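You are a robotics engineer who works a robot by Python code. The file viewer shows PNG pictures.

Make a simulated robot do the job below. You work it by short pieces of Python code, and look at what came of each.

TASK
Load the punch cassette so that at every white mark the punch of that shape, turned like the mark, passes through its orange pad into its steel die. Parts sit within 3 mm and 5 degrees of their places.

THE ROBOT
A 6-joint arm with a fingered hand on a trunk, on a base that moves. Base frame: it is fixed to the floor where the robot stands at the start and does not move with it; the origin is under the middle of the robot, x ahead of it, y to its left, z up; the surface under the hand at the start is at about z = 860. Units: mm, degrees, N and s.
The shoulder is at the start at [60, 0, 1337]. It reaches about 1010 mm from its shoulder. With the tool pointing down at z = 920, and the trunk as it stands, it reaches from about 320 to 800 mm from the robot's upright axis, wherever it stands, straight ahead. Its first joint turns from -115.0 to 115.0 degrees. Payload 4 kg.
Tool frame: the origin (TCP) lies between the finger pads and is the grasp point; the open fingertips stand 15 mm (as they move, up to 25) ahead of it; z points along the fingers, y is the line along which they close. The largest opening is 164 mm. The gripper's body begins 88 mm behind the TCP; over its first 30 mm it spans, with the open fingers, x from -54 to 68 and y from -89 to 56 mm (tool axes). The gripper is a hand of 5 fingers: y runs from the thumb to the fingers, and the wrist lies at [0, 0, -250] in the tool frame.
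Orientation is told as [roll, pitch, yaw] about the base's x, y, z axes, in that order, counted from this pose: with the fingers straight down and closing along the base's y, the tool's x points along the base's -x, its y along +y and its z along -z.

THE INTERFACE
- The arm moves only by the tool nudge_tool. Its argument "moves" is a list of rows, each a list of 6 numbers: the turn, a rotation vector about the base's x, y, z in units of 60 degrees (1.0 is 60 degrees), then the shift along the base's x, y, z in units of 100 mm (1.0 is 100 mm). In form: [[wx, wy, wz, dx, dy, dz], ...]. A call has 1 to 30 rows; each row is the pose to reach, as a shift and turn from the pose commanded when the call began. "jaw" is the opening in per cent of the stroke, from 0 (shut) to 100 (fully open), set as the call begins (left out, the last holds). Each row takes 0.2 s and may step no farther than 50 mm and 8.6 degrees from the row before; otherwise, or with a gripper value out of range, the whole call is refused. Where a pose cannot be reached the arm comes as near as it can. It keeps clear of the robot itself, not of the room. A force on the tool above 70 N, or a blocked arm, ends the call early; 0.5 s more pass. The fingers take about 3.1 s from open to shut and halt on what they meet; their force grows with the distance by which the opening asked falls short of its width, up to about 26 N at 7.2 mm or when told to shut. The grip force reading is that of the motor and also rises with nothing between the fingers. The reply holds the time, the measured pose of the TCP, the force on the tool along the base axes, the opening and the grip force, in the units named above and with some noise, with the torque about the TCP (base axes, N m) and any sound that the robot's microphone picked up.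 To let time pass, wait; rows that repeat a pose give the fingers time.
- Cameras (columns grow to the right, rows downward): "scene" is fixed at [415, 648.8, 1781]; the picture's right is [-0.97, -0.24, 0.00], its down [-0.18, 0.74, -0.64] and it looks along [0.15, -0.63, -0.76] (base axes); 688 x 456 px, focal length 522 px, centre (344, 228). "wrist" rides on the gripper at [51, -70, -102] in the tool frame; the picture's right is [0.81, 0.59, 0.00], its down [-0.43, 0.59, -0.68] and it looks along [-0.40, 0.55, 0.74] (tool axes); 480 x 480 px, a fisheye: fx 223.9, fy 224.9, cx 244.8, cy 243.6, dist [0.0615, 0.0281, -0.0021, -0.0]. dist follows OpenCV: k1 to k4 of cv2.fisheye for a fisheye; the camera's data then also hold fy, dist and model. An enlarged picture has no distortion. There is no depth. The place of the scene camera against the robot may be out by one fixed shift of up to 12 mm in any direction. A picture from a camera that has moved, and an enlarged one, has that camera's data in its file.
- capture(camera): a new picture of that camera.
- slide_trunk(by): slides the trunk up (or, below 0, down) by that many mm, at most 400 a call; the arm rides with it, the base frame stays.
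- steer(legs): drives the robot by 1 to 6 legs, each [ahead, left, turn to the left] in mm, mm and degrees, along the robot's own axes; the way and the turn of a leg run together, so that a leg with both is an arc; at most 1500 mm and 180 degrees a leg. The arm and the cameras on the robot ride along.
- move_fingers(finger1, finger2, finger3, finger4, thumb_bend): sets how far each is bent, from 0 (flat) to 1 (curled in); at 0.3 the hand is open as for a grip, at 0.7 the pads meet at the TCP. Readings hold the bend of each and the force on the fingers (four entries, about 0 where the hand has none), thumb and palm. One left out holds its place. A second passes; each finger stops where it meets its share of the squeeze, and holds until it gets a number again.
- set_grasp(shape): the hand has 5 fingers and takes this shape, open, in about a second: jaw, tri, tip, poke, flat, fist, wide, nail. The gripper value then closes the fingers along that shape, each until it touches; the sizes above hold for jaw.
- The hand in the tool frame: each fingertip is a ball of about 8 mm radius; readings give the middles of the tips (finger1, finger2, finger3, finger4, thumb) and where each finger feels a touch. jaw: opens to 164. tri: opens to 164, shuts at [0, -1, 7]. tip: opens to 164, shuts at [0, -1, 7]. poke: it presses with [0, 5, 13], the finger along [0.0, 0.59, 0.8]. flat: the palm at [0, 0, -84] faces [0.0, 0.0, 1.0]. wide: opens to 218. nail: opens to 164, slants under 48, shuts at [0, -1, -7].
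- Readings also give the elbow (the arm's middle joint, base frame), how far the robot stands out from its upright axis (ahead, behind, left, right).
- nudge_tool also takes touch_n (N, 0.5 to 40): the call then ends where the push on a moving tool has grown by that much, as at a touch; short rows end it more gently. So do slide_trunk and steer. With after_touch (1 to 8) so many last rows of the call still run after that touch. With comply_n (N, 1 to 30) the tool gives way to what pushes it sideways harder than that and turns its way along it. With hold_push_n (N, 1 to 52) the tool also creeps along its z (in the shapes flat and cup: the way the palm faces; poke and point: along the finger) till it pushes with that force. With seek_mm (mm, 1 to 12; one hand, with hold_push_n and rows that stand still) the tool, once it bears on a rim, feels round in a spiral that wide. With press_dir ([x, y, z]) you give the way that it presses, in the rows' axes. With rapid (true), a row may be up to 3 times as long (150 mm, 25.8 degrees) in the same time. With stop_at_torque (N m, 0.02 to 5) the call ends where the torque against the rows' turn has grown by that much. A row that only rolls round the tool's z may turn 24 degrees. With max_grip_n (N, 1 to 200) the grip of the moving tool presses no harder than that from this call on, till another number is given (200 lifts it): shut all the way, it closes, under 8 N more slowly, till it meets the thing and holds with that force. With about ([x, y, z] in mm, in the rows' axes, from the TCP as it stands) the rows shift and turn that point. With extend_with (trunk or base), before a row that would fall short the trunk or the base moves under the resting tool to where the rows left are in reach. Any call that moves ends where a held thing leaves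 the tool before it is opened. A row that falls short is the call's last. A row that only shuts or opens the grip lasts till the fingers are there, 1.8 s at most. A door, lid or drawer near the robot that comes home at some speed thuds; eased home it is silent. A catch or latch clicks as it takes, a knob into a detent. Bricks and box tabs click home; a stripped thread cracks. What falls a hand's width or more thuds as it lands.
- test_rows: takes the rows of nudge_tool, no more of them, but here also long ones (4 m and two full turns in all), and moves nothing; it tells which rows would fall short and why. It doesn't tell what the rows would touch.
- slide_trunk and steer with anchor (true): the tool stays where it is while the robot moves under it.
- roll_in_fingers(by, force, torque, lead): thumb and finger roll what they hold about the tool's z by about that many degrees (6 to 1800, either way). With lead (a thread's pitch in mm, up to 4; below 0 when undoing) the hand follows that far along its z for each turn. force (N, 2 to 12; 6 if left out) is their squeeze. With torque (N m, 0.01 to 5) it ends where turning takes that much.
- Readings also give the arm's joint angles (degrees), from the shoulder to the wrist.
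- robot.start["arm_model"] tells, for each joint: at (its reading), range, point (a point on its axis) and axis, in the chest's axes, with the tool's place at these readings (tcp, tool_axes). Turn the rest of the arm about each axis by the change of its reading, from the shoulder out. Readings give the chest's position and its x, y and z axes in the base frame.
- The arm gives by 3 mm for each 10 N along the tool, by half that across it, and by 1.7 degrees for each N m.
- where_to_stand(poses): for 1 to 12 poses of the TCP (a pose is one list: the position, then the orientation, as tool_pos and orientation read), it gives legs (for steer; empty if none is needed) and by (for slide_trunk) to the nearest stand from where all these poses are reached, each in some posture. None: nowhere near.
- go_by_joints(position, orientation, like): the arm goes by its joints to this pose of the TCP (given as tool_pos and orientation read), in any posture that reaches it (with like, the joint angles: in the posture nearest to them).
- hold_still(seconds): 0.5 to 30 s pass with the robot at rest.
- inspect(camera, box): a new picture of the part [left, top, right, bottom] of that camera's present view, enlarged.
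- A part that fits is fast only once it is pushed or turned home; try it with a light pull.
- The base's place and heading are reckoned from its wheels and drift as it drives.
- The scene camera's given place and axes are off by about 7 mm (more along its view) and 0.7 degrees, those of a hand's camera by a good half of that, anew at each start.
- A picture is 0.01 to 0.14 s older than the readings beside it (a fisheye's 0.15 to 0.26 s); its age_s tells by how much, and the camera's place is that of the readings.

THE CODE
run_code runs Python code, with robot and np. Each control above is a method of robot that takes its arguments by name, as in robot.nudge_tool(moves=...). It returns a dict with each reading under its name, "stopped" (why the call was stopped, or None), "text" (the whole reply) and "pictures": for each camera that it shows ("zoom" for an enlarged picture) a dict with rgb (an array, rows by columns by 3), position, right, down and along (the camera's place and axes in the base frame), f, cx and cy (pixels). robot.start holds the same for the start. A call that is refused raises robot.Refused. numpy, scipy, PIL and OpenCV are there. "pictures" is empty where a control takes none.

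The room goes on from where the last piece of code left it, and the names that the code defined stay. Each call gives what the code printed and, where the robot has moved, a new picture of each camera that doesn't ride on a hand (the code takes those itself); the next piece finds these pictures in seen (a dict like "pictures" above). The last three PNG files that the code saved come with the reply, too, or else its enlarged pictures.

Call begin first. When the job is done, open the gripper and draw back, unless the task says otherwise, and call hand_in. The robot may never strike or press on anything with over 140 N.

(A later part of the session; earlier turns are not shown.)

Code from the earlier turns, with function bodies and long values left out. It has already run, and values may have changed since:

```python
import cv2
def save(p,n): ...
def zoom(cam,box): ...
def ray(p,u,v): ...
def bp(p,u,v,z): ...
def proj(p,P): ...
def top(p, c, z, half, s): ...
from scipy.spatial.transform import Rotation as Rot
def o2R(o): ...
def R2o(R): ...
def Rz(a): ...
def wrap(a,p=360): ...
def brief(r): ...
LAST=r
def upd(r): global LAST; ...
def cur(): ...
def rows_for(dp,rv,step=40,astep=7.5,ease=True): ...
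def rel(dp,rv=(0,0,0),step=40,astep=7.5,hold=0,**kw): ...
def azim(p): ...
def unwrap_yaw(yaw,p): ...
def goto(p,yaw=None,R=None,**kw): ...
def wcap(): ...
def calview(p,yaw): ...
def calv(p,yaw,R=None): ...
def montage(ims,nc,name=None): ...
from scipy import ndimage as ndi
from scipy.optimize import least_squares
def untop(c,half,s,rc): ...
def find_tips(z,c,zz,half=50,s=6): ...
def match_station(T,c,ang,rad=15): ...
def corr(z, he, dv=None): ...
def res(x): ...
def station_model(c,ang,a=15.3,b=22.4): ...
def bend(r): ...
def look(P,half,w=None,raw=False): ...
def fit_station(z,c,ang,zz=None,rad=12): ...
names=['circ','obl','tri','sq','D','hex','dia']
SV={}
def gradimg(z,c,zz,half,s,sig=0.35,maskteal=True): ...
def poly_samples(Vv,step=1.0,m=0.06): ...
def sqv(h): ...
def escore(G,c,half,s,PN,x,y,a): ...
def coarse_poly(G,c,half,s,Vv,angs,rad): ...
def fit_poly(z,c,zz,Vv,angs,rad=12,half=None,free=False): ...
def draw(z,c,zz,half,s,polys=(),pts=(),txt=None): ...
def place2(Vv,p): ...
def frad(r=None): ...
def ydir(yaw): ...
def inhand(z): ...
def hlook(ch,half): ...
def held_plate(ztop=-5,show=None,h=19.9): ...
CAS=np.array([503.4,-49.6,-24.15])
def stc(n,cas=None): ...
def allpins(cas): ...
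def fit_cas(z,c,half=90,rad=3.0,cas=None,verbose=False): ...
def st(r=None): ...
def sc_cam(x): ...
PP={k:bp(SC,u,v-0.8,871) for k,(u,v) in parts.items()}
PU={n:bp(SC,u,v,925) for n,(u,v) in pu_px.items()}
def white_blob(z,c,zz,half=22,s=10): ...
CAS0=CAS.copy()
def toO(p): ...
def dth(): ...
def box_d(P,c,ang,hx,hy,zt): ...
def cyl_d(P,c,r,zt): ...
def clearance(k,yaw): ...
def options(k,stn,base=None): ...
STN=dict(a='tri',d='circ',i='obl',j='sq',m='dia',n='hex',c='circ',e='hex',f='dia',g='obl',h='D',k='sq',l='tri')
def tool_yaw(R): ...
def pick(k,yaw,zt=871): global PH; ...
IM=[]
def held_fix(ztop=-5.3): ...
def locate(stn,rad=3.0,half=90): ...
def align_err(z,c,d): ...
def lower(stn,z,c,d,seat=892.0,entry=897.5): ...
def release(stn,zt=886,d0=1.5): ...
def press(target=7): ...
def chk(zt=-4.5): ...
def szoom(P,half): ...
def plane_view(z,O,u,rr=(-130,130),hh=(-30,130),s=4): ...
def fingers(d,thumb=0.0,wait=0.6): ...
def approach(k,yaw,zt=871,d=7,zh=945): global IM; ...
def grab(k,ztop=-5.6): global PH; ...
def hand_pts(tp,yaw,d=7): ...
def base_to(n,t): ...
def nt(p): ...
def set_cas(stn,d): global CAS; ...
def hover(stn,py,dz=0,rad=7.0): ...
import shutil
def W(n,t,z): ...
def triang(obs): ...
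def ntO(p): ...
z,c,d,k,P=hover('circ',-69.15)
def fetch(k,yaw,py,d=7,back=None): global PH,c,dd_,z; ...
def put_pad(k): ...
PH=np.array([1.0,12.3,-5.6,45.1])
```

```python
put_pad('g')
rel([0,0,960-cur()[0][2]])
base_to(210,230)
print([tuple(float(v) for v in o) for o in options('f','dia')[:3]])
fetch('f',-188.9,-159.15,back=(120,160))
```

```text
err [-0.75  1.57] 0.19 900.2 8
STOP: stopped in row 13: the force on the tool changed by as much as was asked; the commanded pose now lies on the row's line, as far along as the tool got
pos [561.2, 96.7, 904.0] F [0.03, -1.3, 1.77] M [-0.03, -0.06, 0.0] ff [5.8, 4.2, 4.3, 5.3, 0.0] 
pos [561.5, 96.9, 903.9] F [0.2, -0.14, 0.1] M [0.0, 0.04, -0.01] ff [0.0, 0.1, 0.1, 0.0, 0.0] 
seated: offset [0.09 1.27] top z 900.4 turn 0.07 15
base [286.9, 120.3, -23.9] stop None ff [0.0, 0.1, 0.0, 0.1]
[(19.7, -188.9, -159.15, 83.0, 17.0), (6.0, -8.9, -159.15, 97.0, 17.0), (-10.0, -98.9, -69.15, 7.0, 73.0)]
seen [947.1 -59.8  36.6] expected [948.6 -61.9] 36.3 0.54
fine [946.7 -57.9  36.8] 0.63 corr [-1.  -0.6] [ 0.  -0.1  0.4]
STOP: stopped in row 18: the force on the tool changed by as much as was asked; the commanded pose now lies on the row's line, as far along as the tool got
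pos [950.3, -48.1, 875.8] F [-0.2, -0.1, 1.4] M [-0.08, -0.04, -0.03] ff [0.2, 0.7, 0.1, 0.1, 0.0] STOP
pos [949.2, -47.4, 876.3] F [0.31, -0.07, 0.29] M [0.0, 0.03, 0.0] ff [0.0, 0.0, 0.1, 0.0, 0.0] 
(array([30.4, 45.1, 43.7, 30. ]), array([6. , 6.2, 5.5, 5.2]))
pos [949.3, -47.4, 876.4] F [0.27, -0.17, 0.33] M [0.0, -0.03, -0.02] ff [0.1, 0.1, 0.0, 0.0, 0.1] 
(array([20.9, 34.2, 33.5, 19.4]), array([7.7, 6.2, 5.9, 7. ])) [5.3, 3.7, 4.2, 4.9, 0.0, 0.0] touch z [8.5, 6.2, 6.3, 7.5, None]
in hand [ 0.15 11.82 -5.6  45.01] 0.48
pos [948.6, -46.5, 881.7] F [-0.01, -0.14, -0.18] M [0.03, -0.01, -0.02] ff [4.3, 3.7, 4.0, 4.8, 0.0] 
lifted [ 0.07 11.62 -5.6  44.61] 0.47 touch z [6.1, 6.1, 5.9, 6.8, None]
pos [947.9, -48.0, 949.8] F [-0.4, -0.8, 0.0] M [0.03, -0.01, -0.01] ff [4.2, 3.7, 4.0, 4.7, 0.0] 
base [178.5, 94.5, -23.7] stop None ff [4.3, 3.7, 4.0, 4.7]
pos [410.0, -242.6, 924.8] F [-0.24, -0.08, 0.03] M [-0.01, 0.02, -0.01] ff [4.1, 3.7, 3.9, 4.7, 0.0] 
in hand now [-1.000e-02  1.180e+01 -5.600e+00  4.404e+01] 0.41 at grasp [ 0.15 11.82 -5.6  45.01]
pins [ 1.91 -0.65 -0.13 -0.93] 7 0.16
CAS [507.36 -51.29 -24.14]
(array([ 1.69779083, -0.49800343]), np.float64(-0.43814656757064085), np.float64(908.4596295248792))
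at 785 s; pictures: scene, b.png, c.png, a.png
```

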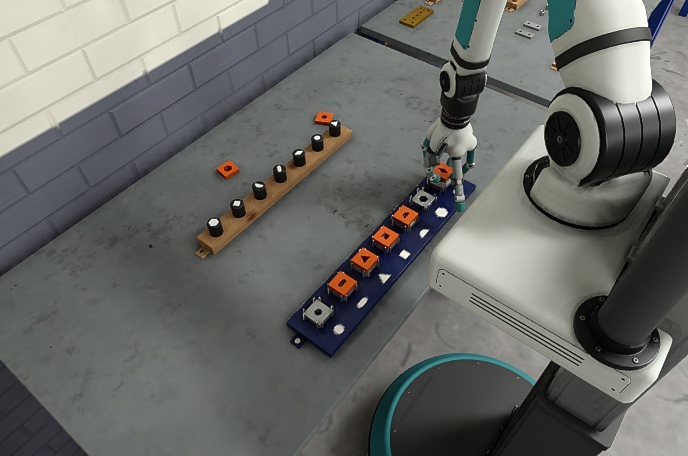

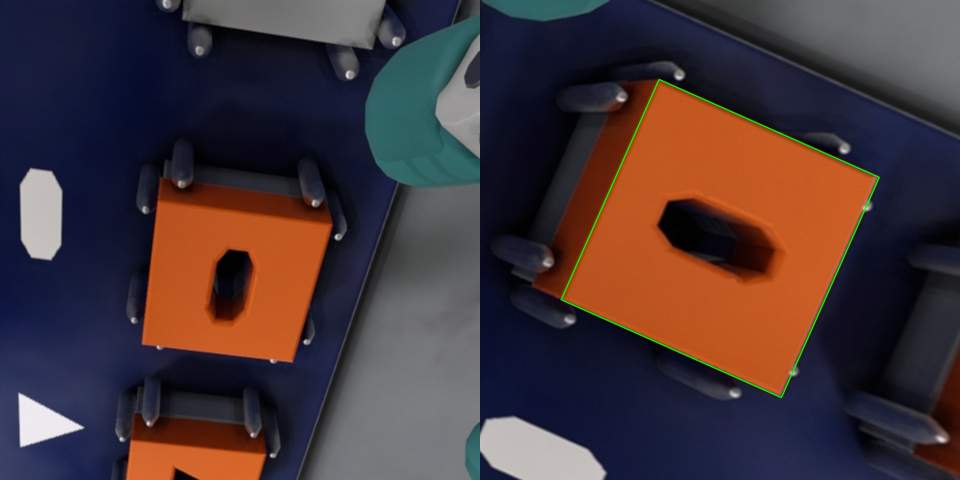

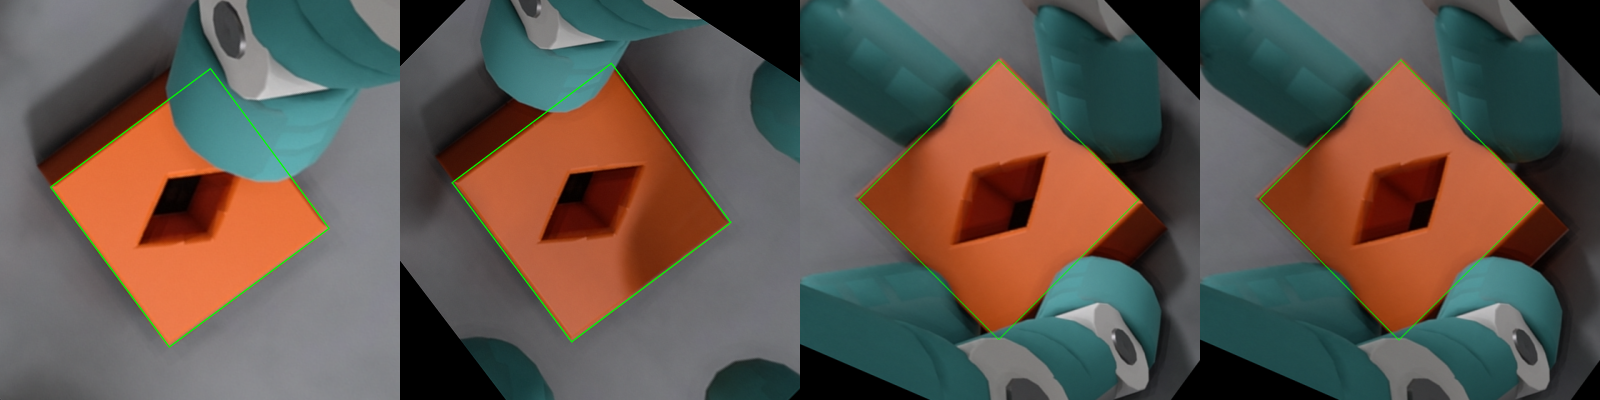

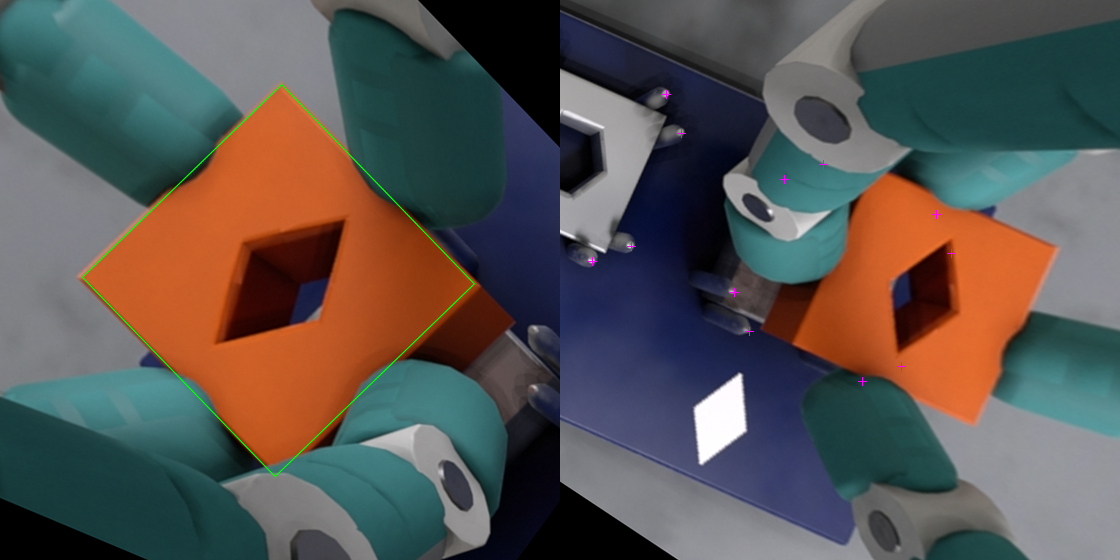

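```python
put_pad('f')
rel([0,0,960-cur()[0][2]])
base_to(225,170)
print([tuple(float(v) for v in o) for o in options('e','hex')[:3]])
fetch('e',-168.6,-159.15,back=(120,160))
```

```text
err [ 0.19 -0.29] -0.05 899.5 7
STOP: stopped in row 12: the force on the tool changed by as much as was asked; the commanded pose now lies on the row's line, as far along as the tool got
pos [412.6, -243.4, 903.9] F [0.6, -0.18, 0.26] M [-0.03, -0.01, 0.01] ff [4.4, 4.1, 4.0, 4.7, 0.1] 
pos [412.4, -243.3, 903.8] F [-0.25, -0.22, -0.38] M [0.0, 0.0, 0.01] ff [0.0, 0.1, 0.1, 0.0, 0.1] 
seated: offset [0.17 1.11] top z 900.2 turn 0.01 11
base [277.0, 62.8, -23.6] stop None ff [0.0, 0.1, 0.1, 0.0]
[(25.0, -168.6, -159.15, 57.0, 26.0), (25.0, -258.6, -249.15, 147.0, 116.0), (25.0, 11.4, 20.85, 123.0, 154.0)]
seen [ 924.6 -187.1  -33.1] expected [ 927.1 -191.9] -33.6 0.53
fine [ 924.7 -186.5  -33. ] 0.65 corr [ 0.3 -0.1] [-0.2 -0.2  0.1]
STOP: stopped in row 17: the force on the tool changed by as much as was asked; the commanded pose now lies on the row's line, as far along as the tool got
pos [921.9, -175.4, 877.0] F [0.7, 0.0, 0.2] M [-0.04, 0.04, -0.02] ff [0.0, 0.0, 0.3, 0.2, 0.0] STOP
pos [922.0, -175.5, 877.1] F [-0.49, -0.1, 0.5] M [-0.01, 0.03, 0.02] ff [0.1, 0.0, 0.2, 0.2, 0.1] 
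(array([30.6, 44.1, 44.9, 30.2]), array([6.2, 5.8, 6.8, 7. ]))
pos [922.0, -175.5, 877.0] F [0.24, -0.42, -0.15] M [-0.01, 0.0, 0.02] ff [0.0, 0.0, 0.0, 0.2, 0.1] 
(array([18.4, 34.7, 35.6, 19.7]), array([6.8, 6.2, 6.6, 7. ])) [5.4, 3.3, 3.1, 6.1, 0.0, 0.0] touch z [7.1, 6.1, 7.3, 9.9, None]
in hand [ 0.45 11.39 -5.6  45.76] 0.4
pos [922.8, -174.5, 882.2] F [0.2, 0.03, -0.11] M [-0.04, 0.02, 0.03] ff [3.2, 2.9, 2.5, 4.0, 0.0] 
lifted [-1.45 13.48 -5.6  43.02] 0.43 touch z [7.6, 6.7, 7.2, 8.1, None]
Traceback (most recent call last):
  File "code62", line 6, in <module>
    fetch('e',-168.6,-159.15,back=(120,160))
    ~~~~~^^^^^^^^^^^^^^^^^^^^^^^^^^^^^^^^^^^
  File "code58", line 4, in fetch
    approach(k,yaw,d=d); grab(k); shutil.copy('a.png','c.png')
                         ~~~~^^^
  File "code41", line 44, in grab
    assert min(r['finger forces'][:4])>1.5 and np.linalg.norm(P[:2]-PH[:2])<1.5
           ^^^^^^^^^^^^^^^^^^^^^^^^^^^^^^^^^^^^^^^^^^^^^^^^^^^^^^^^^^^^^^^^^^^^
AssertionError
at 821 s; pictures: scene, b.png, a.png
```

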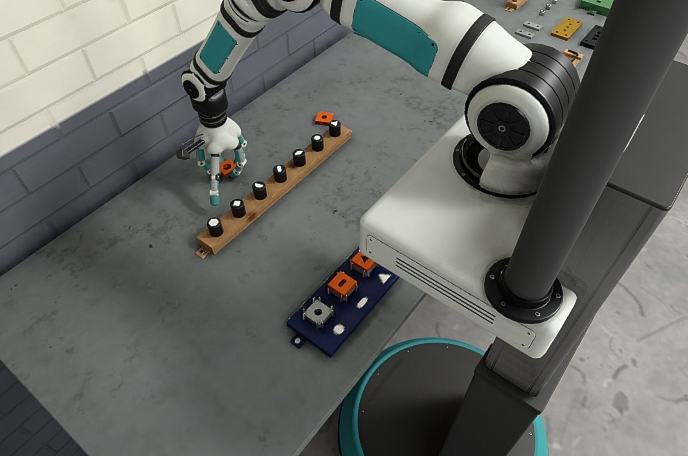

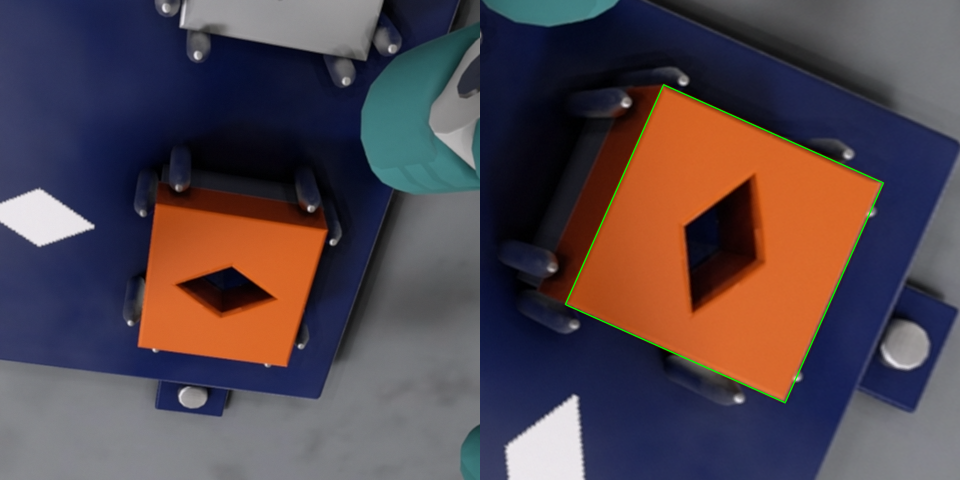

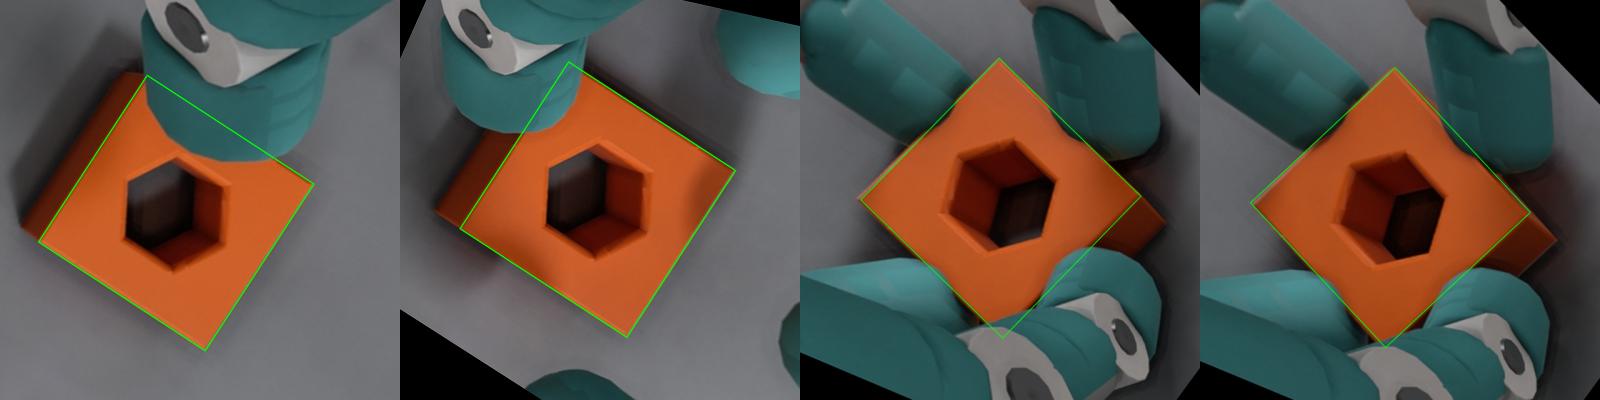

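```python
r=rel([0,0,-8],step=1,touch_n=3); st()
rel([0,0,0.5]); fingers(7,wait=1)
rel([0,0,70],step=10)
c=toO(PP['e'][:3]); z=look(c,55); p2,sc=fit_poly(z,c,871,sqv(19.9),-33+np.arange(-10,11,2),rad=15); print(p2,sc)
PP['e']=np.r_[Rz(-dth())[:2,:2]@(p2[:2]-CAS[:2])+CAS0[:2],871,p2[2]-dth()]
approach('e',PP['e'][3]-135)
rel([0,0,0.4],hold=1)
grab('e'); shutil.copy('a.png','c.png')
base_to(120,160)
z,c,dd_,kk,P=hover('hex',-159.15); print(align_err(z,c,dd_))
```

```text
STOP: stopped in row 6: the force on the tool changed by as much as was asked; the commanded pose now lies on the row's line, as far along as the tool got
pos [921.9, -175.3, 877.1] F [1.2, 0.0, -0.4] M [0.0, 0.0, 0.01] ff [2.1, 2.4, 2.2, 1.4, 0.0] STOP
[ 925.06993216 -190.09946205  -31.83241602] 0.5115756266587511
seen [ 923.9 -189.9  -31.8] expected [ 925.1 -190.1] -31.8 0.5
fine [ 926.  -189.8  -31.9] 0.62 corr [1.9 0.7] [-0.1  0.1 -0.3]
STOP: stopped in row 18: the force on the tool changed by as much as was asked; the commanded pose now lies on the row's line, as far along as the tool got
pos [922.7, -177.3, 875.7] F [-0.1, 1.1, 0.2] M [-0.02, -0.04, 0.01] ff [0.0, 0.5, 0.1, 0.0, 0.0] STOP
pos [920.7, -177.3, 877.3] F [0.15, -0.09, -0.18] M [-0.01, -0.02, 0.0] ff [0.1, 0.0, 0.1, 0.0, 0.0] 
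(array([30.2, 45.9, 45.3, 31.3]), array([6.2, 5.8, 5. , 6.4]))
pos [920.7, -177.3, 877.3] F [0.03, 0.26, -0.35] M [0.0, 0.02, 0.01] ff [0.0, 0.0, 0.0, 0.1, 0.0] 
(array([18.5, 35. , 34.7, 19.3]), array([8.3, 6.8, 8. , 7.5])) [6.9, 3.2, 3.9, 5.7, 0.0, 0.0] touch z [7.8, 7.4, 8.1, 6.8, None]
in hand [-0.17 11.38 -5.6  44.87] 0.41
pos [920.6, -176.6, 881.9] F [-0.18, -0.27, -0.1] M [0.01, 0.0, 0.01] ff [6.5, 3.2, 3.5, 5.7, 0.0] 
lifted [-0.42 10.77 -5.6  44.95] 0.4 touch z [8.6, 7.1, 8.1, 6.9, None]
pos [922.0, -177.9, 950.3] F [0.1, 0.7, -0.2] M [0.0, 0.03, 0.01] ff [6.6, 3.1, 3.6, 5.8, 0.0] 
base [176.7, 93.6, -23.9] stop None ff [6.6, 3.0, 3.6, 5.9]
pos [442.2, -176.0, 923.5] F [0.19, -0.12, 0.06] M [0.02, -0.03, 0.0] ff [6.2, 3.2, 3.5, 5.7, 0.0] 
in hand now [-0.41 11.2  -5.6  44.45] 0.44 at grasp [-0.17 11.38 -5.6  44.87]
pins [1.49 0.26 0.11 0.  ] 12 0.24
CAS [508.59 -50.91 -24.03]
(array([0.83468022, 1.19031999]), np.float64(-0.12053747471296106), np.float64(907.4101301397203))
at 856 s; pictures: scene, c.png, a.png
```

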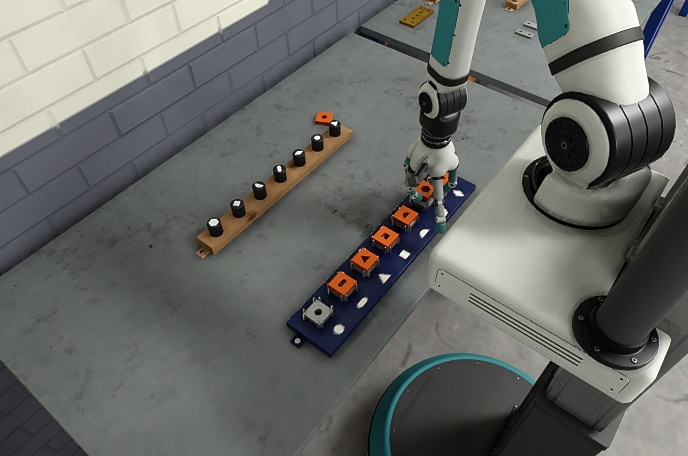

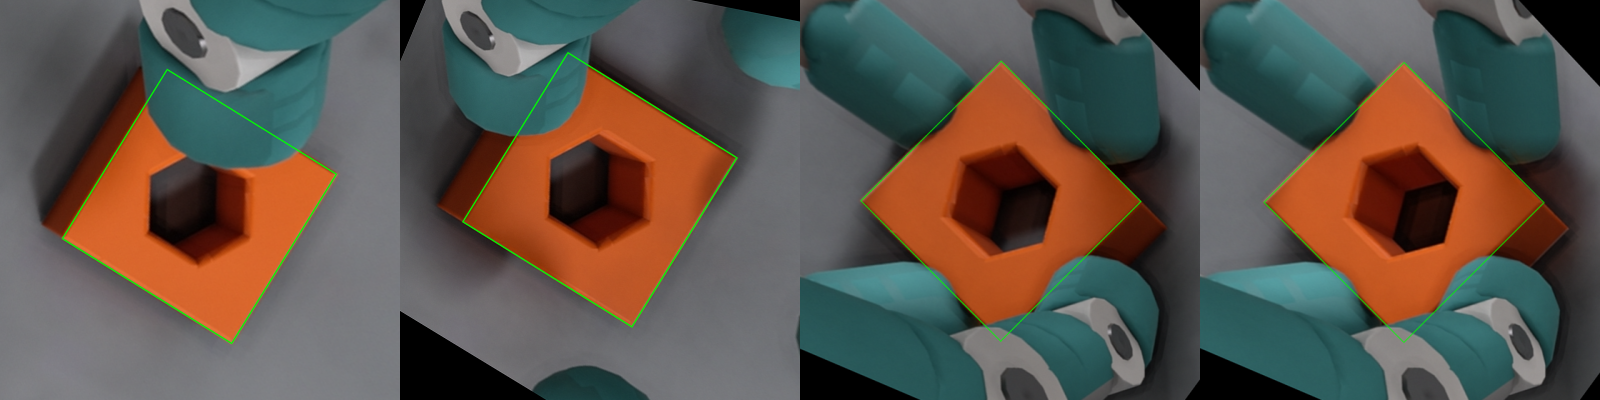

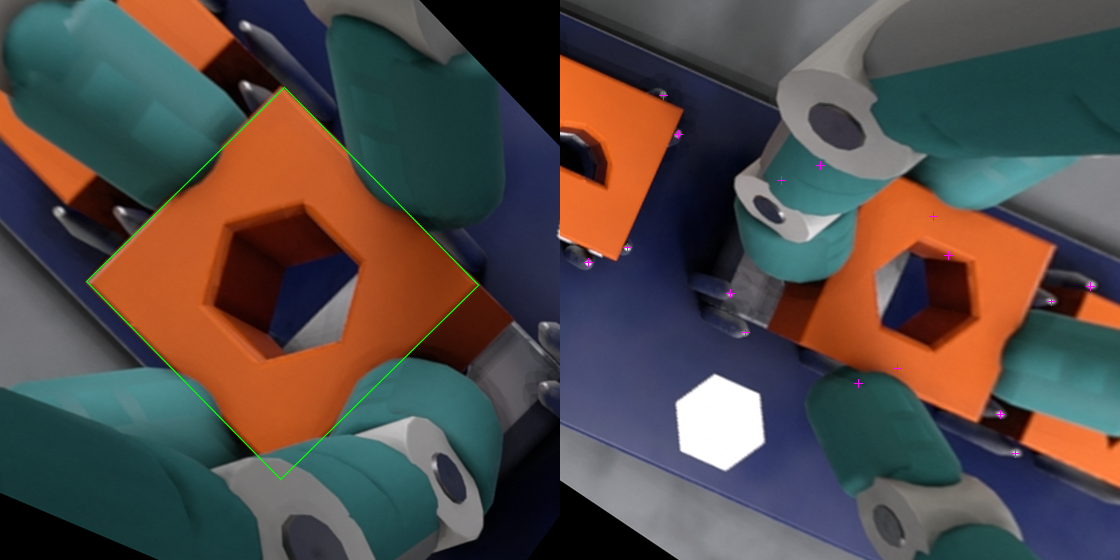

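```python
PH=np.array([-0.3,11.7,-5.7,44.6])
put_pad('e')
rel([0,0,960-cur()[0][2]])
goto(W(620,50,960),-100)
base_to(170,70)
print([tuple(float(v) for v in o) for o in options('c','circ')[:3]])
approach('c',-42.4)
rel([0,0,0.3],hold=1)
grab('c'); shutil.copy('a.png','c.png')
z,c,dd_,kk,P=hover('circ',-69.15); print(align_err(z,c,dd_))
```

```text
err [ 0.53 -0.73] 0.1 899.4 12
STOP: stopped in row 10: the force on the tool changed by as much as was asked; the commanded pose now lies on the row's line, as far along as the tool got
pos [442.3, -175.6, 904.8] F [0.14, 1.24, 0.77] M [0.01, -0.03, 0.02] ff [6.8, 3.4, 3.4, 6.3, 0.0] 
pos [443.2, -176.4, 904.5] F [-0.01, 0.12, 0.25] M [0.01, 0.0, 0.01] ff [0.1, 0.0, 0.1, 0.0, 0.0] 
seated: offset [0.27 0.36] top z 900.4 turn 0.02 15
base [187.5, -5.7, -23.8] stop None ff [0.1, 0.0, 0.0, 0.0]
[(9.9, -42.4, -69.15, 85.0, 12.0), (9.9, -42.4, 20.85, 85.0, 102.0), (9.9, -42.4, -159.15, 85.0, 78.0)]
seen [ 749.8 -431.8    2.8] expected [ 751.  -434.5] 2.7 0.5
fine [ 749.7 -432.9    2.8] 0.61 corr [-0.8  0.9] [-0.   0.2 -0.1]
STOP: stopped in row 17: the force on the tool changed by as much as was asked; the commanded pose now lies on the row's line, as far along as the tool got
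pos [742.1, -440.5, 875.6] F [-0.5, 0.4, 0.8] M [0.0, -0.04, 0.04] ff [0.0, 0.0, 0.3, 0.2, 0.0] STOP
pos [742.1, -440.5, 875.6] F [0.22, -0.22, 0.6] M [0.01, -0.01, -0.03] ff [0.1, 0.0, 0.2, 0.2, 0.1] 
(array([30.8, 45.3, 45.7, 30.6]), array([5.5, 6.7, 6.9, 7.3]))
pos [742.0, -440.5, 877.3] F [-0.31, -0.03, -0.01] M [0.01, 0.01, 0.0] ff [0.1, 0.0, 0.0, 0.0, 0.1] 
(array([18.9, 34.7, 34.3, 18.6]), array([6.5, 6.8, 7.7, 7.1])) [5.2, 4.1, 3.6, 5.7, 0.0, 0.0] touch z [7.2, 7.1, 6.5, 6.6, None]
in hand [-0.42 11.3  -5.6  44.68] 0.36
pos [741.2, -440.6, 880.3] F [0.01, 0.28, 0.16] M [0.01, -0.02, 0.05] ff [5.1, 4.1, 3.5, 5.6, 0.0] 
lifted [-0.54 11.43 -5.6  44.32] 0.37 touch z [7.1, 6.5, 7.1, 6.4, None]
pos [741.6, -438.9, 951.3] F [0.0, 0.2, 0.5] M [-0.01, 0.01, 0.0] ff [5.2, 4.0, 3.5, 5.6, 0.0] 
pos [587.0, 146.1, 923.8] F [0.35, 0.01, -0.31] M [0.0, 0.0, 0.0] ff [4.8, 4.0, 3.4, 5.2, 0.0] 
in hand now [-0.29 11.57 -5.6  44.54] 0.35 at grasp [-0.42 11.3  -5.6  44.68]
pins [-2.77  0.05  0.18 -0.91] 6 0.23
CAS [506.47 -51.16 -23.84]
(array([-2.74196546,  2.48408244]), np.float64(0.6960267386967303), np.float64(907.7114070616444))
at 902 s; pictures: scene, b.png, c.png, a.png
```

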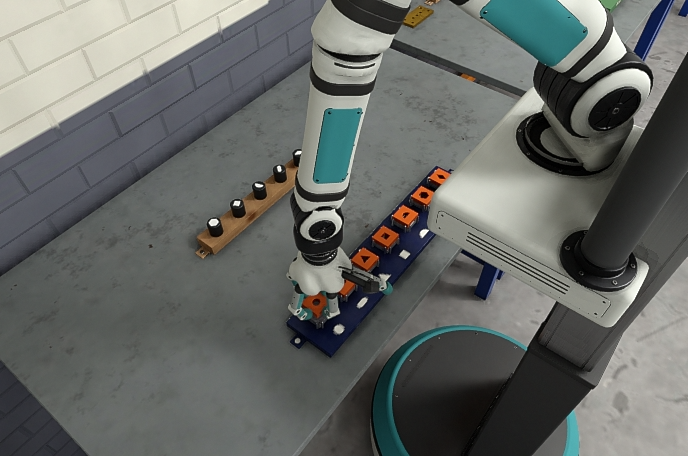

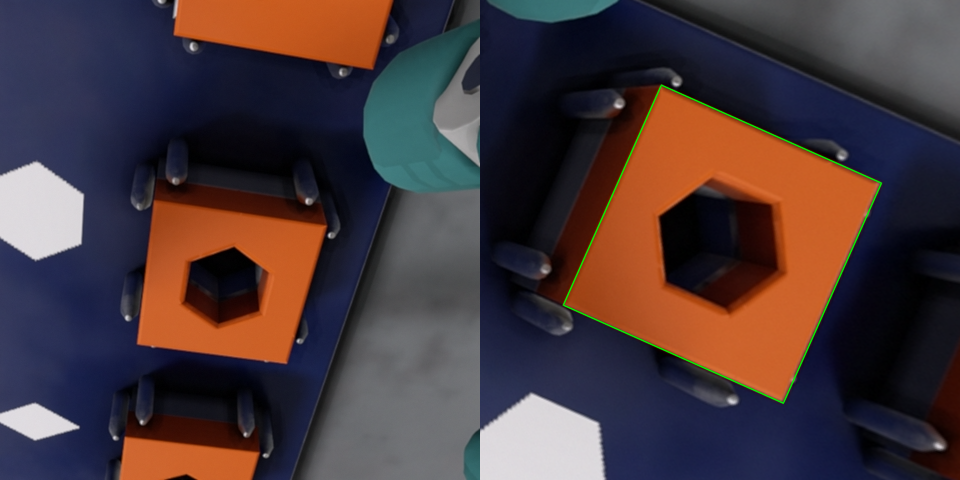

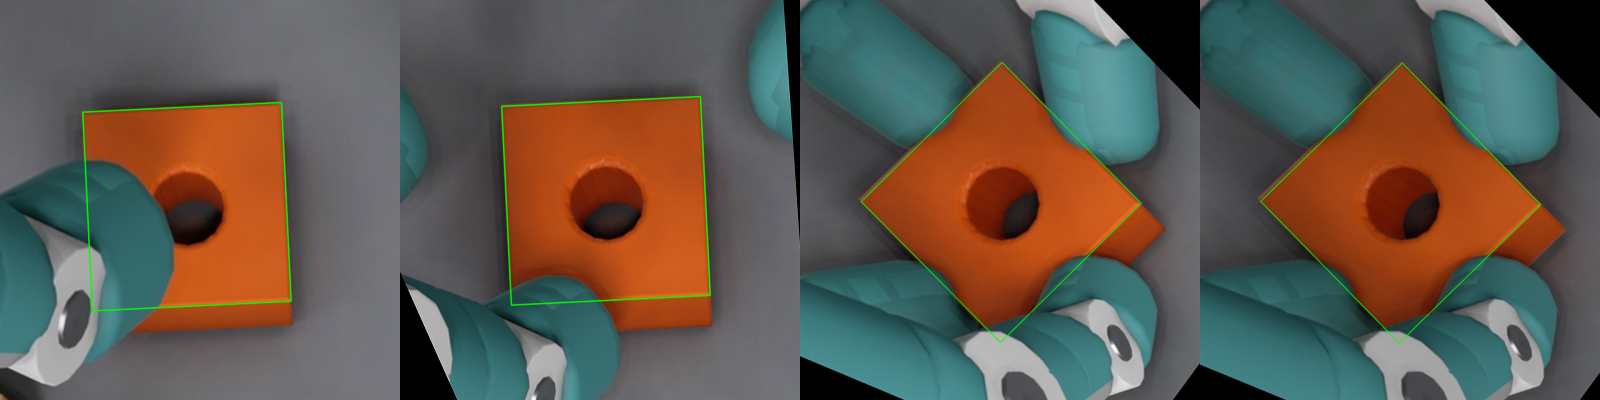

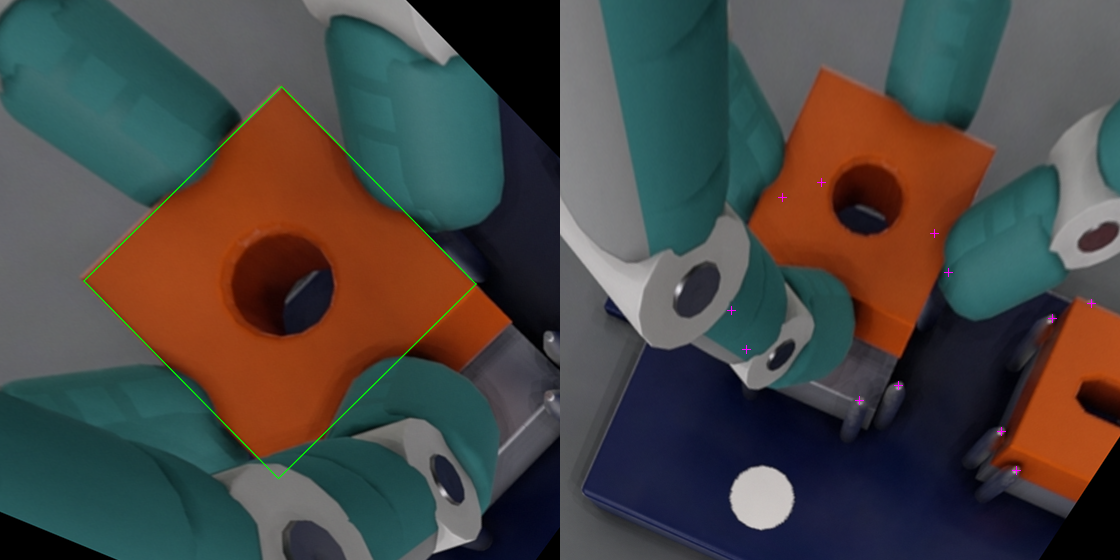

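```python
PH=np.array([-0.3,11.9,-5.6,44.4])
put_pad('c')
rel([0,0,975-cur()[0][2]])
base_to(115,150)
KS=dict(circ=1,obl=2,tri=3,sq=4,D=2,hex=6,dia=2)
def mom(pts,k):
    w=(pts[:,0]-pts[:,0].mean())+1j*(pts[:,1]-pts[:,1].mean()); return np.mean(w**k)
REF={}
for n in names:
    cm,A,cnt,pts=white_blob(SV[n][1],SV[n][2],875.5); k=KS[n]
    REF[n]=(mom(pts,k)*np.exp(-1j*k*np.radians(-24.15)),mom(pts,3)*np.exp(-3j*np.radians(-24.15)))
    print(n,round(A),np.degrees(np.angle(REF[n][0])).round(1),abs(REF[n][0]).round(1),np.degrees(np.angle(REF[n][1])).round(1),abs(REF[n][1]).round(1))
def mark_angle(n,pts):
    k=KS[n]
    if n=='circ': return 0.0
    ref=np.sign(REF[n][0].real)
    a=np.degrees(np.angle(mom(pts,k)*ref))/k
    if n=='D' and (mom(pts,3)*np.exp(-3j*np.radians(a))).real*REF[n][1].real<0: a+=180
    return a
upd(robot.move_fingers(finger1=0.3,finger2=0.3,finger3=0.3,finger4=0.3,thumb_bend=0.3))
PM={}; ims=[]
for n in ['hex','sq','D','obl','dia','circ','tri']:
    c=toO(PU[n]); goto([c[0],c[1],965],-80); upd(robot.hold_still(seconds=0.5))
    z=look(c,35); cm,A,cnt,pts=white_blob(z,c,917); a=mark_angle(n,pts); PM[n]=np.r_[cm,917,a]
    print(n,cm.round(1),c.round(1),round(A),round(a,1))
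    circ=cm+14.2*np.c_[np.cos(np.arange(0,6.3,.1)),np.sin(np.arange(0,6.3,.1))]
    ims.append(draw(z,PM[n],917,25,7,[circ,np.array([cm,cm+14*(Rz(a)@[1,0,0])[:2]])],txt=n))
montage(ims,4,'a.png')
```

```text
err [-0.12 -0.12] 0.38 900.7 6
STOP: stopped in row 13: the force on the tool changed by as much as was asked; the commanded pose now lies on the row's line, as far along as the tool got
pos [584.6, 150.0, 904.9] F [-0.47, -0.71, 0.96] M [0.0, 0.0, -0.02] ff [5.3, 4.1, 3.8, 6.0, 0.1] 
pos [584.9, 148.9, 905.4] F [-0.24, 0.06, 0.28] M [0.01, 0.01, 0.0] ff [0.0, 0.0, 0.1, 0.1, 0.1] 
seated: offset [-1.   0.5] top z 900.3 turn -0.01 10
base [173.4, 84.8, -23.9] stop None ff [0.0, 0.0, 0.1, 0.0]
circ 259 -25.1 0.0 -70.6 0.0
obl 237 -180.0 36.9 83.7 1.8
tri 258 -0.2 276.4 -0.2 276.4
sq 266 179.7 1171.0 -160.0 0.1
D 233 -179.7 27.1 -0.6 122.5
hex 503 179.1 255933.0 85.8 1.4
dia 246 -0.5 25.2 -54.0 3.3
hex [864.6  15.5] [865.9  16.3 917. ] 290 -8.9
sq [838.6 -47.7] [836.3 -46.7 917. ] 158 6.1
D [ 808.8 -109.6] [ 810.3 -109.1  917. ] 136 85.8
obl [ 782.  -172.5] [ 781.6 -172.2  917. ] 140 26.1
dia [ 754.5 -233. ] [ 754.9 -234.5  917. ] 137 46.2
circ [ 726.8 -296.4] [ 727.  -292.7  917. ] 151 0.0
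tri [ 698.5 -357.4] [ 697.7 -353.9  917. ] 145 1.1
at 928 s; pictures: scene, b.png, a.png
```

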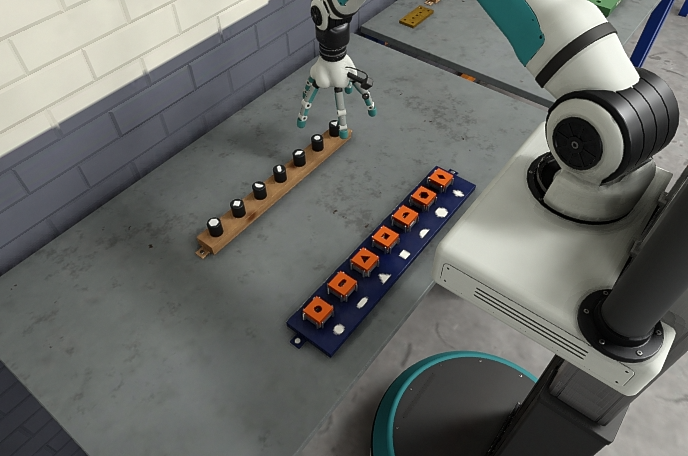

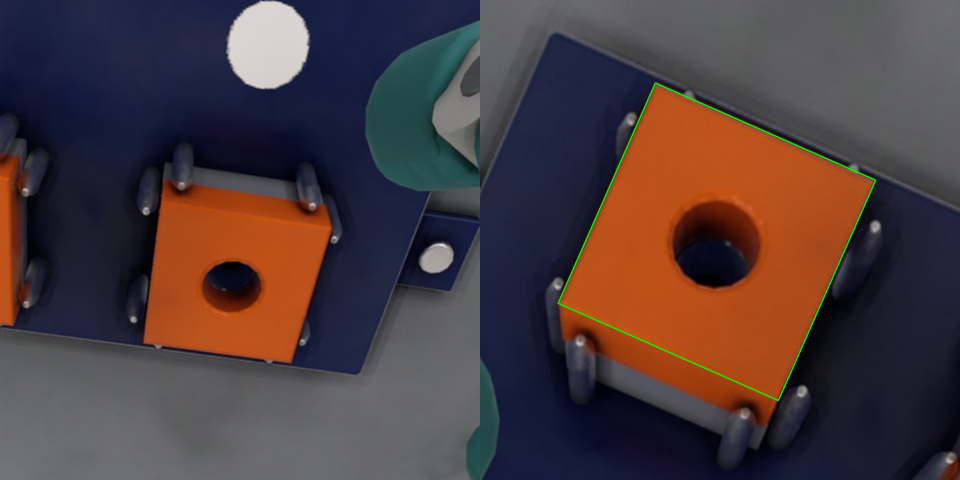

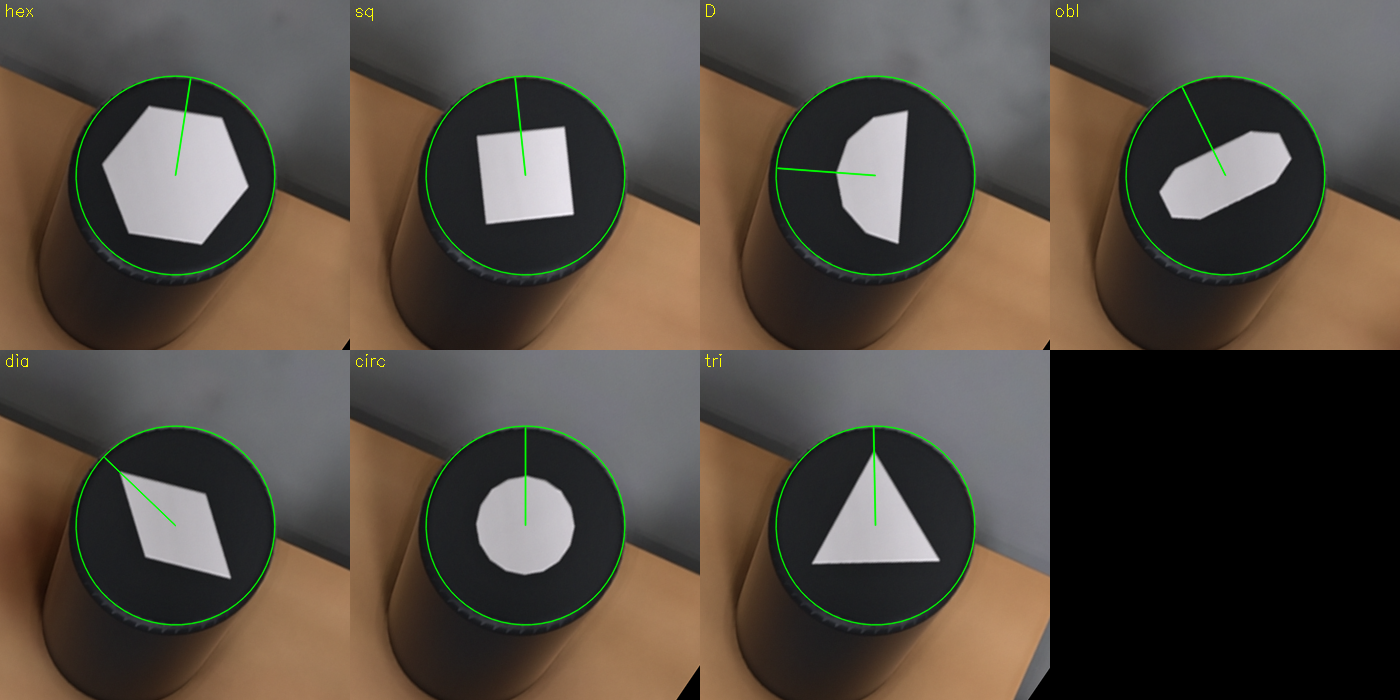

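```python
AREA=dict(hex=290,sq=158,D=136,obl=140,dia=137,circ=151,tri=145)
def jaw(j,wait=1.0,**kw):
    r=upd(robot.nudge_tool(moves=[[0]*6],jaw=j,**kw))
    if wait: r=upd(robot.hold_still(seconds=wait))
    return r
def circ_pts(c,r): return np.asarray(c)[:2]+r*np.c_[np.cos(np.arange(0,6.28,.1)),np.sin(np.arange(0,6.28,.1))]
def held_punch(n,ztop):
    c=np.array([0,0,ztop]); z=hlook(c-[0,0,10],42); q=inhand(z)
    cm,A,cnt,pts=white_blob(q,c,ztop); a=mark_angle(n,pts)
    im=draw(q,c-[8,10,0],ztop,40,7,[circ_pts(cm,14.2),cnt,np.array([cm,cm+14*(Rz(a)@[1,0,0])[:2]])])
    return np.r_[cm,ztop,a],A,im
def get_punch(n,yaw):
    global PQ,IM
    if cur()[0][2]<962: rel([0,0,965-cur()[0][2]])
    if LAST['shape']!='jaw': upd(robot.set_grasp(shape='jaw'))
    c=PM[n][:3].copy()
    goto([c[0],c[1],970],yaw,jaw=30); goto([c[0],c[1],940],yaw,step=15); r=upd(robot.hold_still(seconds=1.0))
    z=look(c,35); cm,A,cnt,pts=white_blob(z,c,917); pos,R=z['tool']; e=cm-pos[:2]
    im0=draw(z,c,917,40,7,[circ_pts(cm,14.2),cnt])
    print('seen',cm.round(1),round(A),round(mark_angle(n,pts),1),'corr',e.round(1)); save(im0,'a.png')
    assert np.linalg.norm(e)<5 and abs(A/AREA[n]-1)<0.08
    rv=Rot.from_matrix(o2R([0,0,yaw])@R.T).as_rotvec(degrees=True)
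    rel([e[0],e[1],-5],rv,hold=1,jaw=24); upd(robot.hold_still(seconds=0.7)); print(frad())
    r=rel([0,0,912.5-(pos[2]-5)],step=3,touch_n=3,hold=1); st(); assert not r['stopped']
    P0,A0,im1=held_punch(n,4.5); print('before',P0.round(2),round(A0))
    r=jaw(0,wait=1.5); st(); print(frad(),r['opening'],r['grasp_force'])
    PQ,A,im2=held_punch(n,4.5); print('gripped',PQ.round(2),round(A))
    IM=[im0,im1,im2]; montage(IM,3,'a.png')
def pull_punch(n):
    global PQ
    r=rel([0,0,32],step=2.5,touch_n=12,hold=1); st(); assert not r['stopped']
    rel([0,0,35],step=12,hold=2); st()
    P,A,im3=held_punch(n,4.5); print('lifted',P.round(2),round(A)); PQ=P
    montage(IM[1:]+[im3],3,'a.png')
get_punch('hex',-78); pull_punch('hex')
save(szoom(cur()[0],70),'b.png'); save(hlook([0,0,-30],40),'c.png')
```

```text
seen [863.1  15. ] 282 -8.8 corr [-1.8 -1.3]
(array([26.9, 26.8, 28. , 28.2]), array([7.1, 5.4, 6.1, 6.7]))
pos [862.6, 17.9, 911.7] F [0.4, 0.6, 0.8] M [-0.01, 0.03, -0.03] ff [0.0, 0.0, 0.1, 0.1, 0.1] 
before [-0.45  0.54  4.5   9.22] 279
pos [862.6, 17.9, 911.4] F [-0.1, -0.21, 0.26] M [-0.02, -0.01, 0.02] ff [17.3, 18.3, 18.5, 18.4, 17.1] 
(array([17.6, 21. , 22.6, 19.3]), array([6.2, 6.9, 6.5, 6.3])) 23.1 20.3
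gripped [ 2.23  3.63  4.5  10.32] 290
pos [862.1, 17.6, 945.3] F [-0.6, 0.6, -2.4] M [-0.02, 0.0, -0.01] ff [22.0, 24.4, 25.3, 24.5, 22.1] 
pos [863.0, 17.0, 981.3] F [0.25, -0.28, -1.88] M [-0.02, 0.02, 0.0] ff [21.4, 24.8, 25.5, 25.0, 21.0] 
lifted [ 2.47  3.95  4.5  10.39] 290
at 946 s; pictures: scene, a.png, b.png, c.png
```

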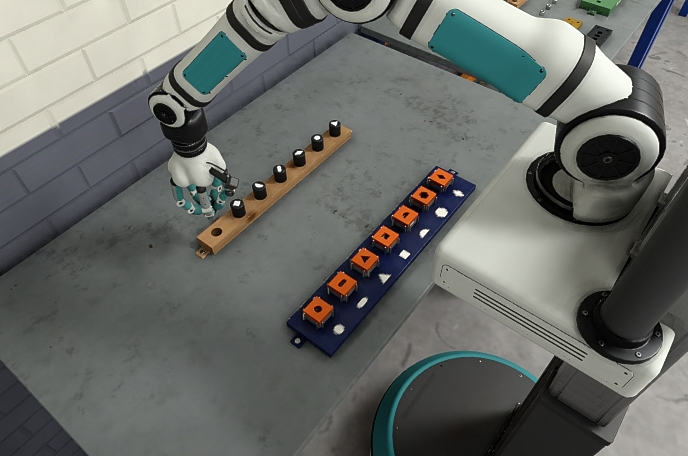

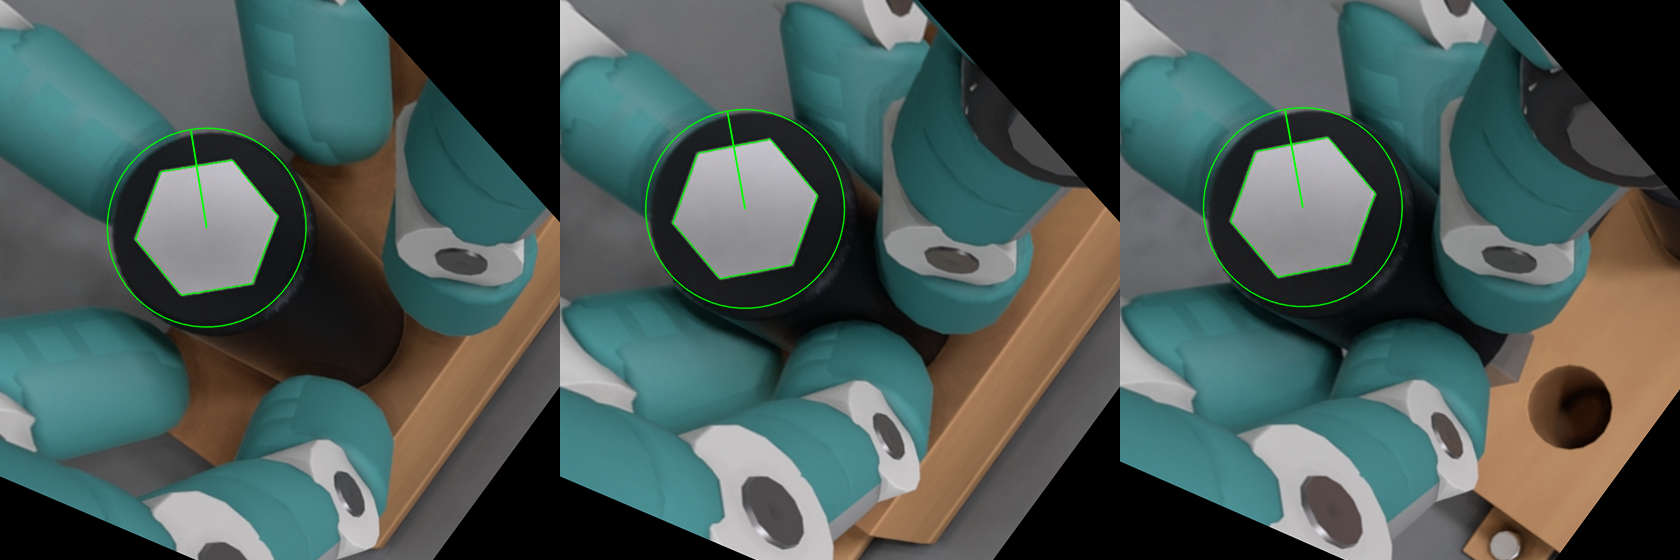

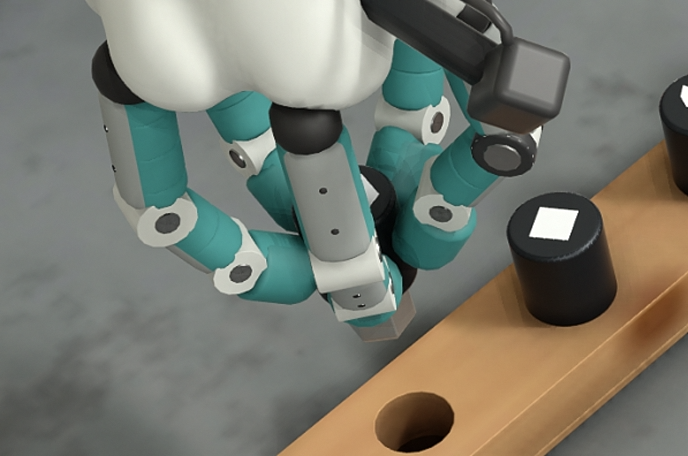

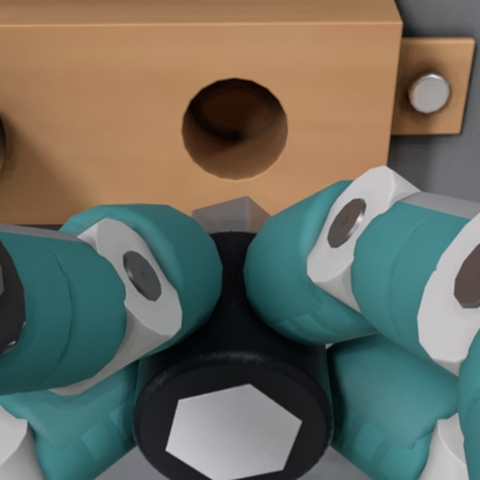

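```python
from scipy.spatial import cKDTree
def mark_contour(z,c,zz,half=14,s=24):
    cm,A,_,_=white_blob(z,c,zz)
    im=top(z,cm,zz,half,s).astype(np.float32); g=ndi.gaussian_filter(im.mean(-1),1.5)
    m0=g>(np.percentile(g[half*s-30:half*s+30,half*s-30:half*s+30],50)+35)/2
    lab,n=ndi.label(m0); m0=lab==lab[half*s,half*s]
    inn=ndi.binary_erosion(m0,iterations=14).astype(np.float32); out=(ndi.binary_dilation(m0,iterations=26)&~ndi.binary_dilation(m0,iterations=14)).astype(np.float32)
    hi=ndi.gaussian_filter(g*inn,30)/(ndi.gaussian_filter(inn,30)+1e-9); lo=ndi.gaussian_filter(g*out,30)/(ndi.gaussian_filter(out,30)+1e-9)
    m=(g>(hi+lo)/2)&ndi.binary_dilation(m0,iterations=14)|(inn>0)
    lab,n=ndi.label(m); m=lab==lab[half*s,half*s]
    cnt=max(cv2.findContours(m.astype(np.uint8),cv2.RETR_EXTERNAL,cv2.CHAIN_APPROX_NONE)[0],key=len)[:,0,::-1].astype(float)
    cnt=ndi.gaussian_filter1d(cnt,2,axis=0,mode='wrap')
    return untop(cm,half,s,cnt),untop(cm,half,s,np.argwhere(m)[::7]),untop(cm,half,s,np.array(ndi.center_of_mass(m)))
def make_ref(n,cnt,pts,cm):
    a=mark_angle(n,pts); P=(cnt-cm)@Rz(a)[:2,:2]
    T=np.gradient(ndi.gaussian_filter1d(np.vstack([P,P,P]),5,axis=0),axis=0)[len(P):2*len(P)]; N=np.c_[T[:,1],-T[:,0]]; N/=np.linalg.norm(N,axis=1)[:,None]
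    if (N*P).sum()<0: N=-N
    return dict(P=P,N=N,tree=cKDTree(P))
def pose_fit(n,q,ztop,ref):
    cnt,pts,cm=mark_contour(q,[0,0],ztop); a0=mark_angle(n,pts); cam=q['position']
    D=np.c_[cnt[::4],np.full(len(cnt[::4]),ztop)]-cam
    def Rof(p): return Rot.from_rotvec([p[4],p[5],0],degrees=True).as_matrix()@Rz(p[3])
    def f(p):
        R=Rof(p); nrm=R[:,2]; X=cam+D*(((p[:3]-cam)@nrm)/(D@nrm))[:,None]; L=((X-p[:3])@R)[:,:2]
        _,i=ref['tree'].query(L); e=((L-ref['P'][i])*ref['N'][i]).sum(1)-p[6]
        return np.r_[e/0.08,p[6]/0.03,(p[3]-a0)/(0.01 if n=='circ' else 50)]
    s=least_squares(f,np.r_[cm,ztop,a0,0,0,0],diff_step=None,x_scale=[1,1,1,1,1,1,.1])
    return s.x,Rof(s.x),np.sqrt(np.mean(s.fun[:-2]**2))*0.08
def poly_ref(n,Vv):
    cnt=np.vstack([a+(b-a)*np.linspace(0,1,200,endpoint=False)[:,None] for a,b in zip(Vv,np.roll(Vv,-1,0))])
    cnt=ndi.gaussian_filter1d(cnt,3,axis=0,mode='wrap')
    T=np.gradient(np.vstack([cnt]*3),axis=0)[len(cnt):2*len(cnt)]; N=np.c_[T[:,1],-T[:,0]]; N/=np.linalg.norm(N,axis=1)[:,None]
    if (N*cnt).sum()<0: N=-N
    return dict(P=cnt,N=N,tree=cKDTree(cnt))
Rh=np.sqrt(287/(1.5*np.sqrt(3)))
RP={'hex':poly_ref('hex',np.array([[Rh*np.cos(a),Rh*np.sin(a)] for a in np.radians(30+60*np.arange(6))]))}
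def draw_punch(q,n,x,R,Ls=(54,),sc=1.0):
    im=q['rgb'].copy(); im=cv2.resize(im,None,fx=2,fy=2,interpolation=cv2.INTER_CUBIC)
    def pl(P2,h,col):
        uv=proj(q,x[:3]+np.c_[P2,np.full(len(P2),-h)]@R.T)*2+0.5
        cv2.polylines(im,[(uv*16).round().astype(np.int32)],True,col,1,cv2.LINE_AA,4)
    pl(RP[n]['P'],0,(0,255,0)); pl(circ_pts([0,0],15),1,(0,255,0)); pl(circ_pts([0,0],15),30,(255,255,0))
    for L in Ls: pl(RP[n]['P']*sc,L,(255,0,255))
    return im
for i in range(2):
    z=hlook([0,0,-12],30+5*i); q=inhand(z)
    x,R,e=pose_fit('hex',q,5.5,RP['hex']); print(x.round(2),round(e,3),'tip',(x[:3]-54*R[:,2]).round(2))
save(draw_punch(q,'hex',x,R),'a.png')
```

```text
[ 1.62  2.89  5.93 10.39 -0.93  0.68 -0.  ] 0.009 tip [  0.98   2.01 -48.06]
[ 1.61  2.83  5.9  10.4  -0.94  0.69  0.  ] 0.01 tip [  0.97   1.95 -48.09]
at 946 s; pictures: a.png
```

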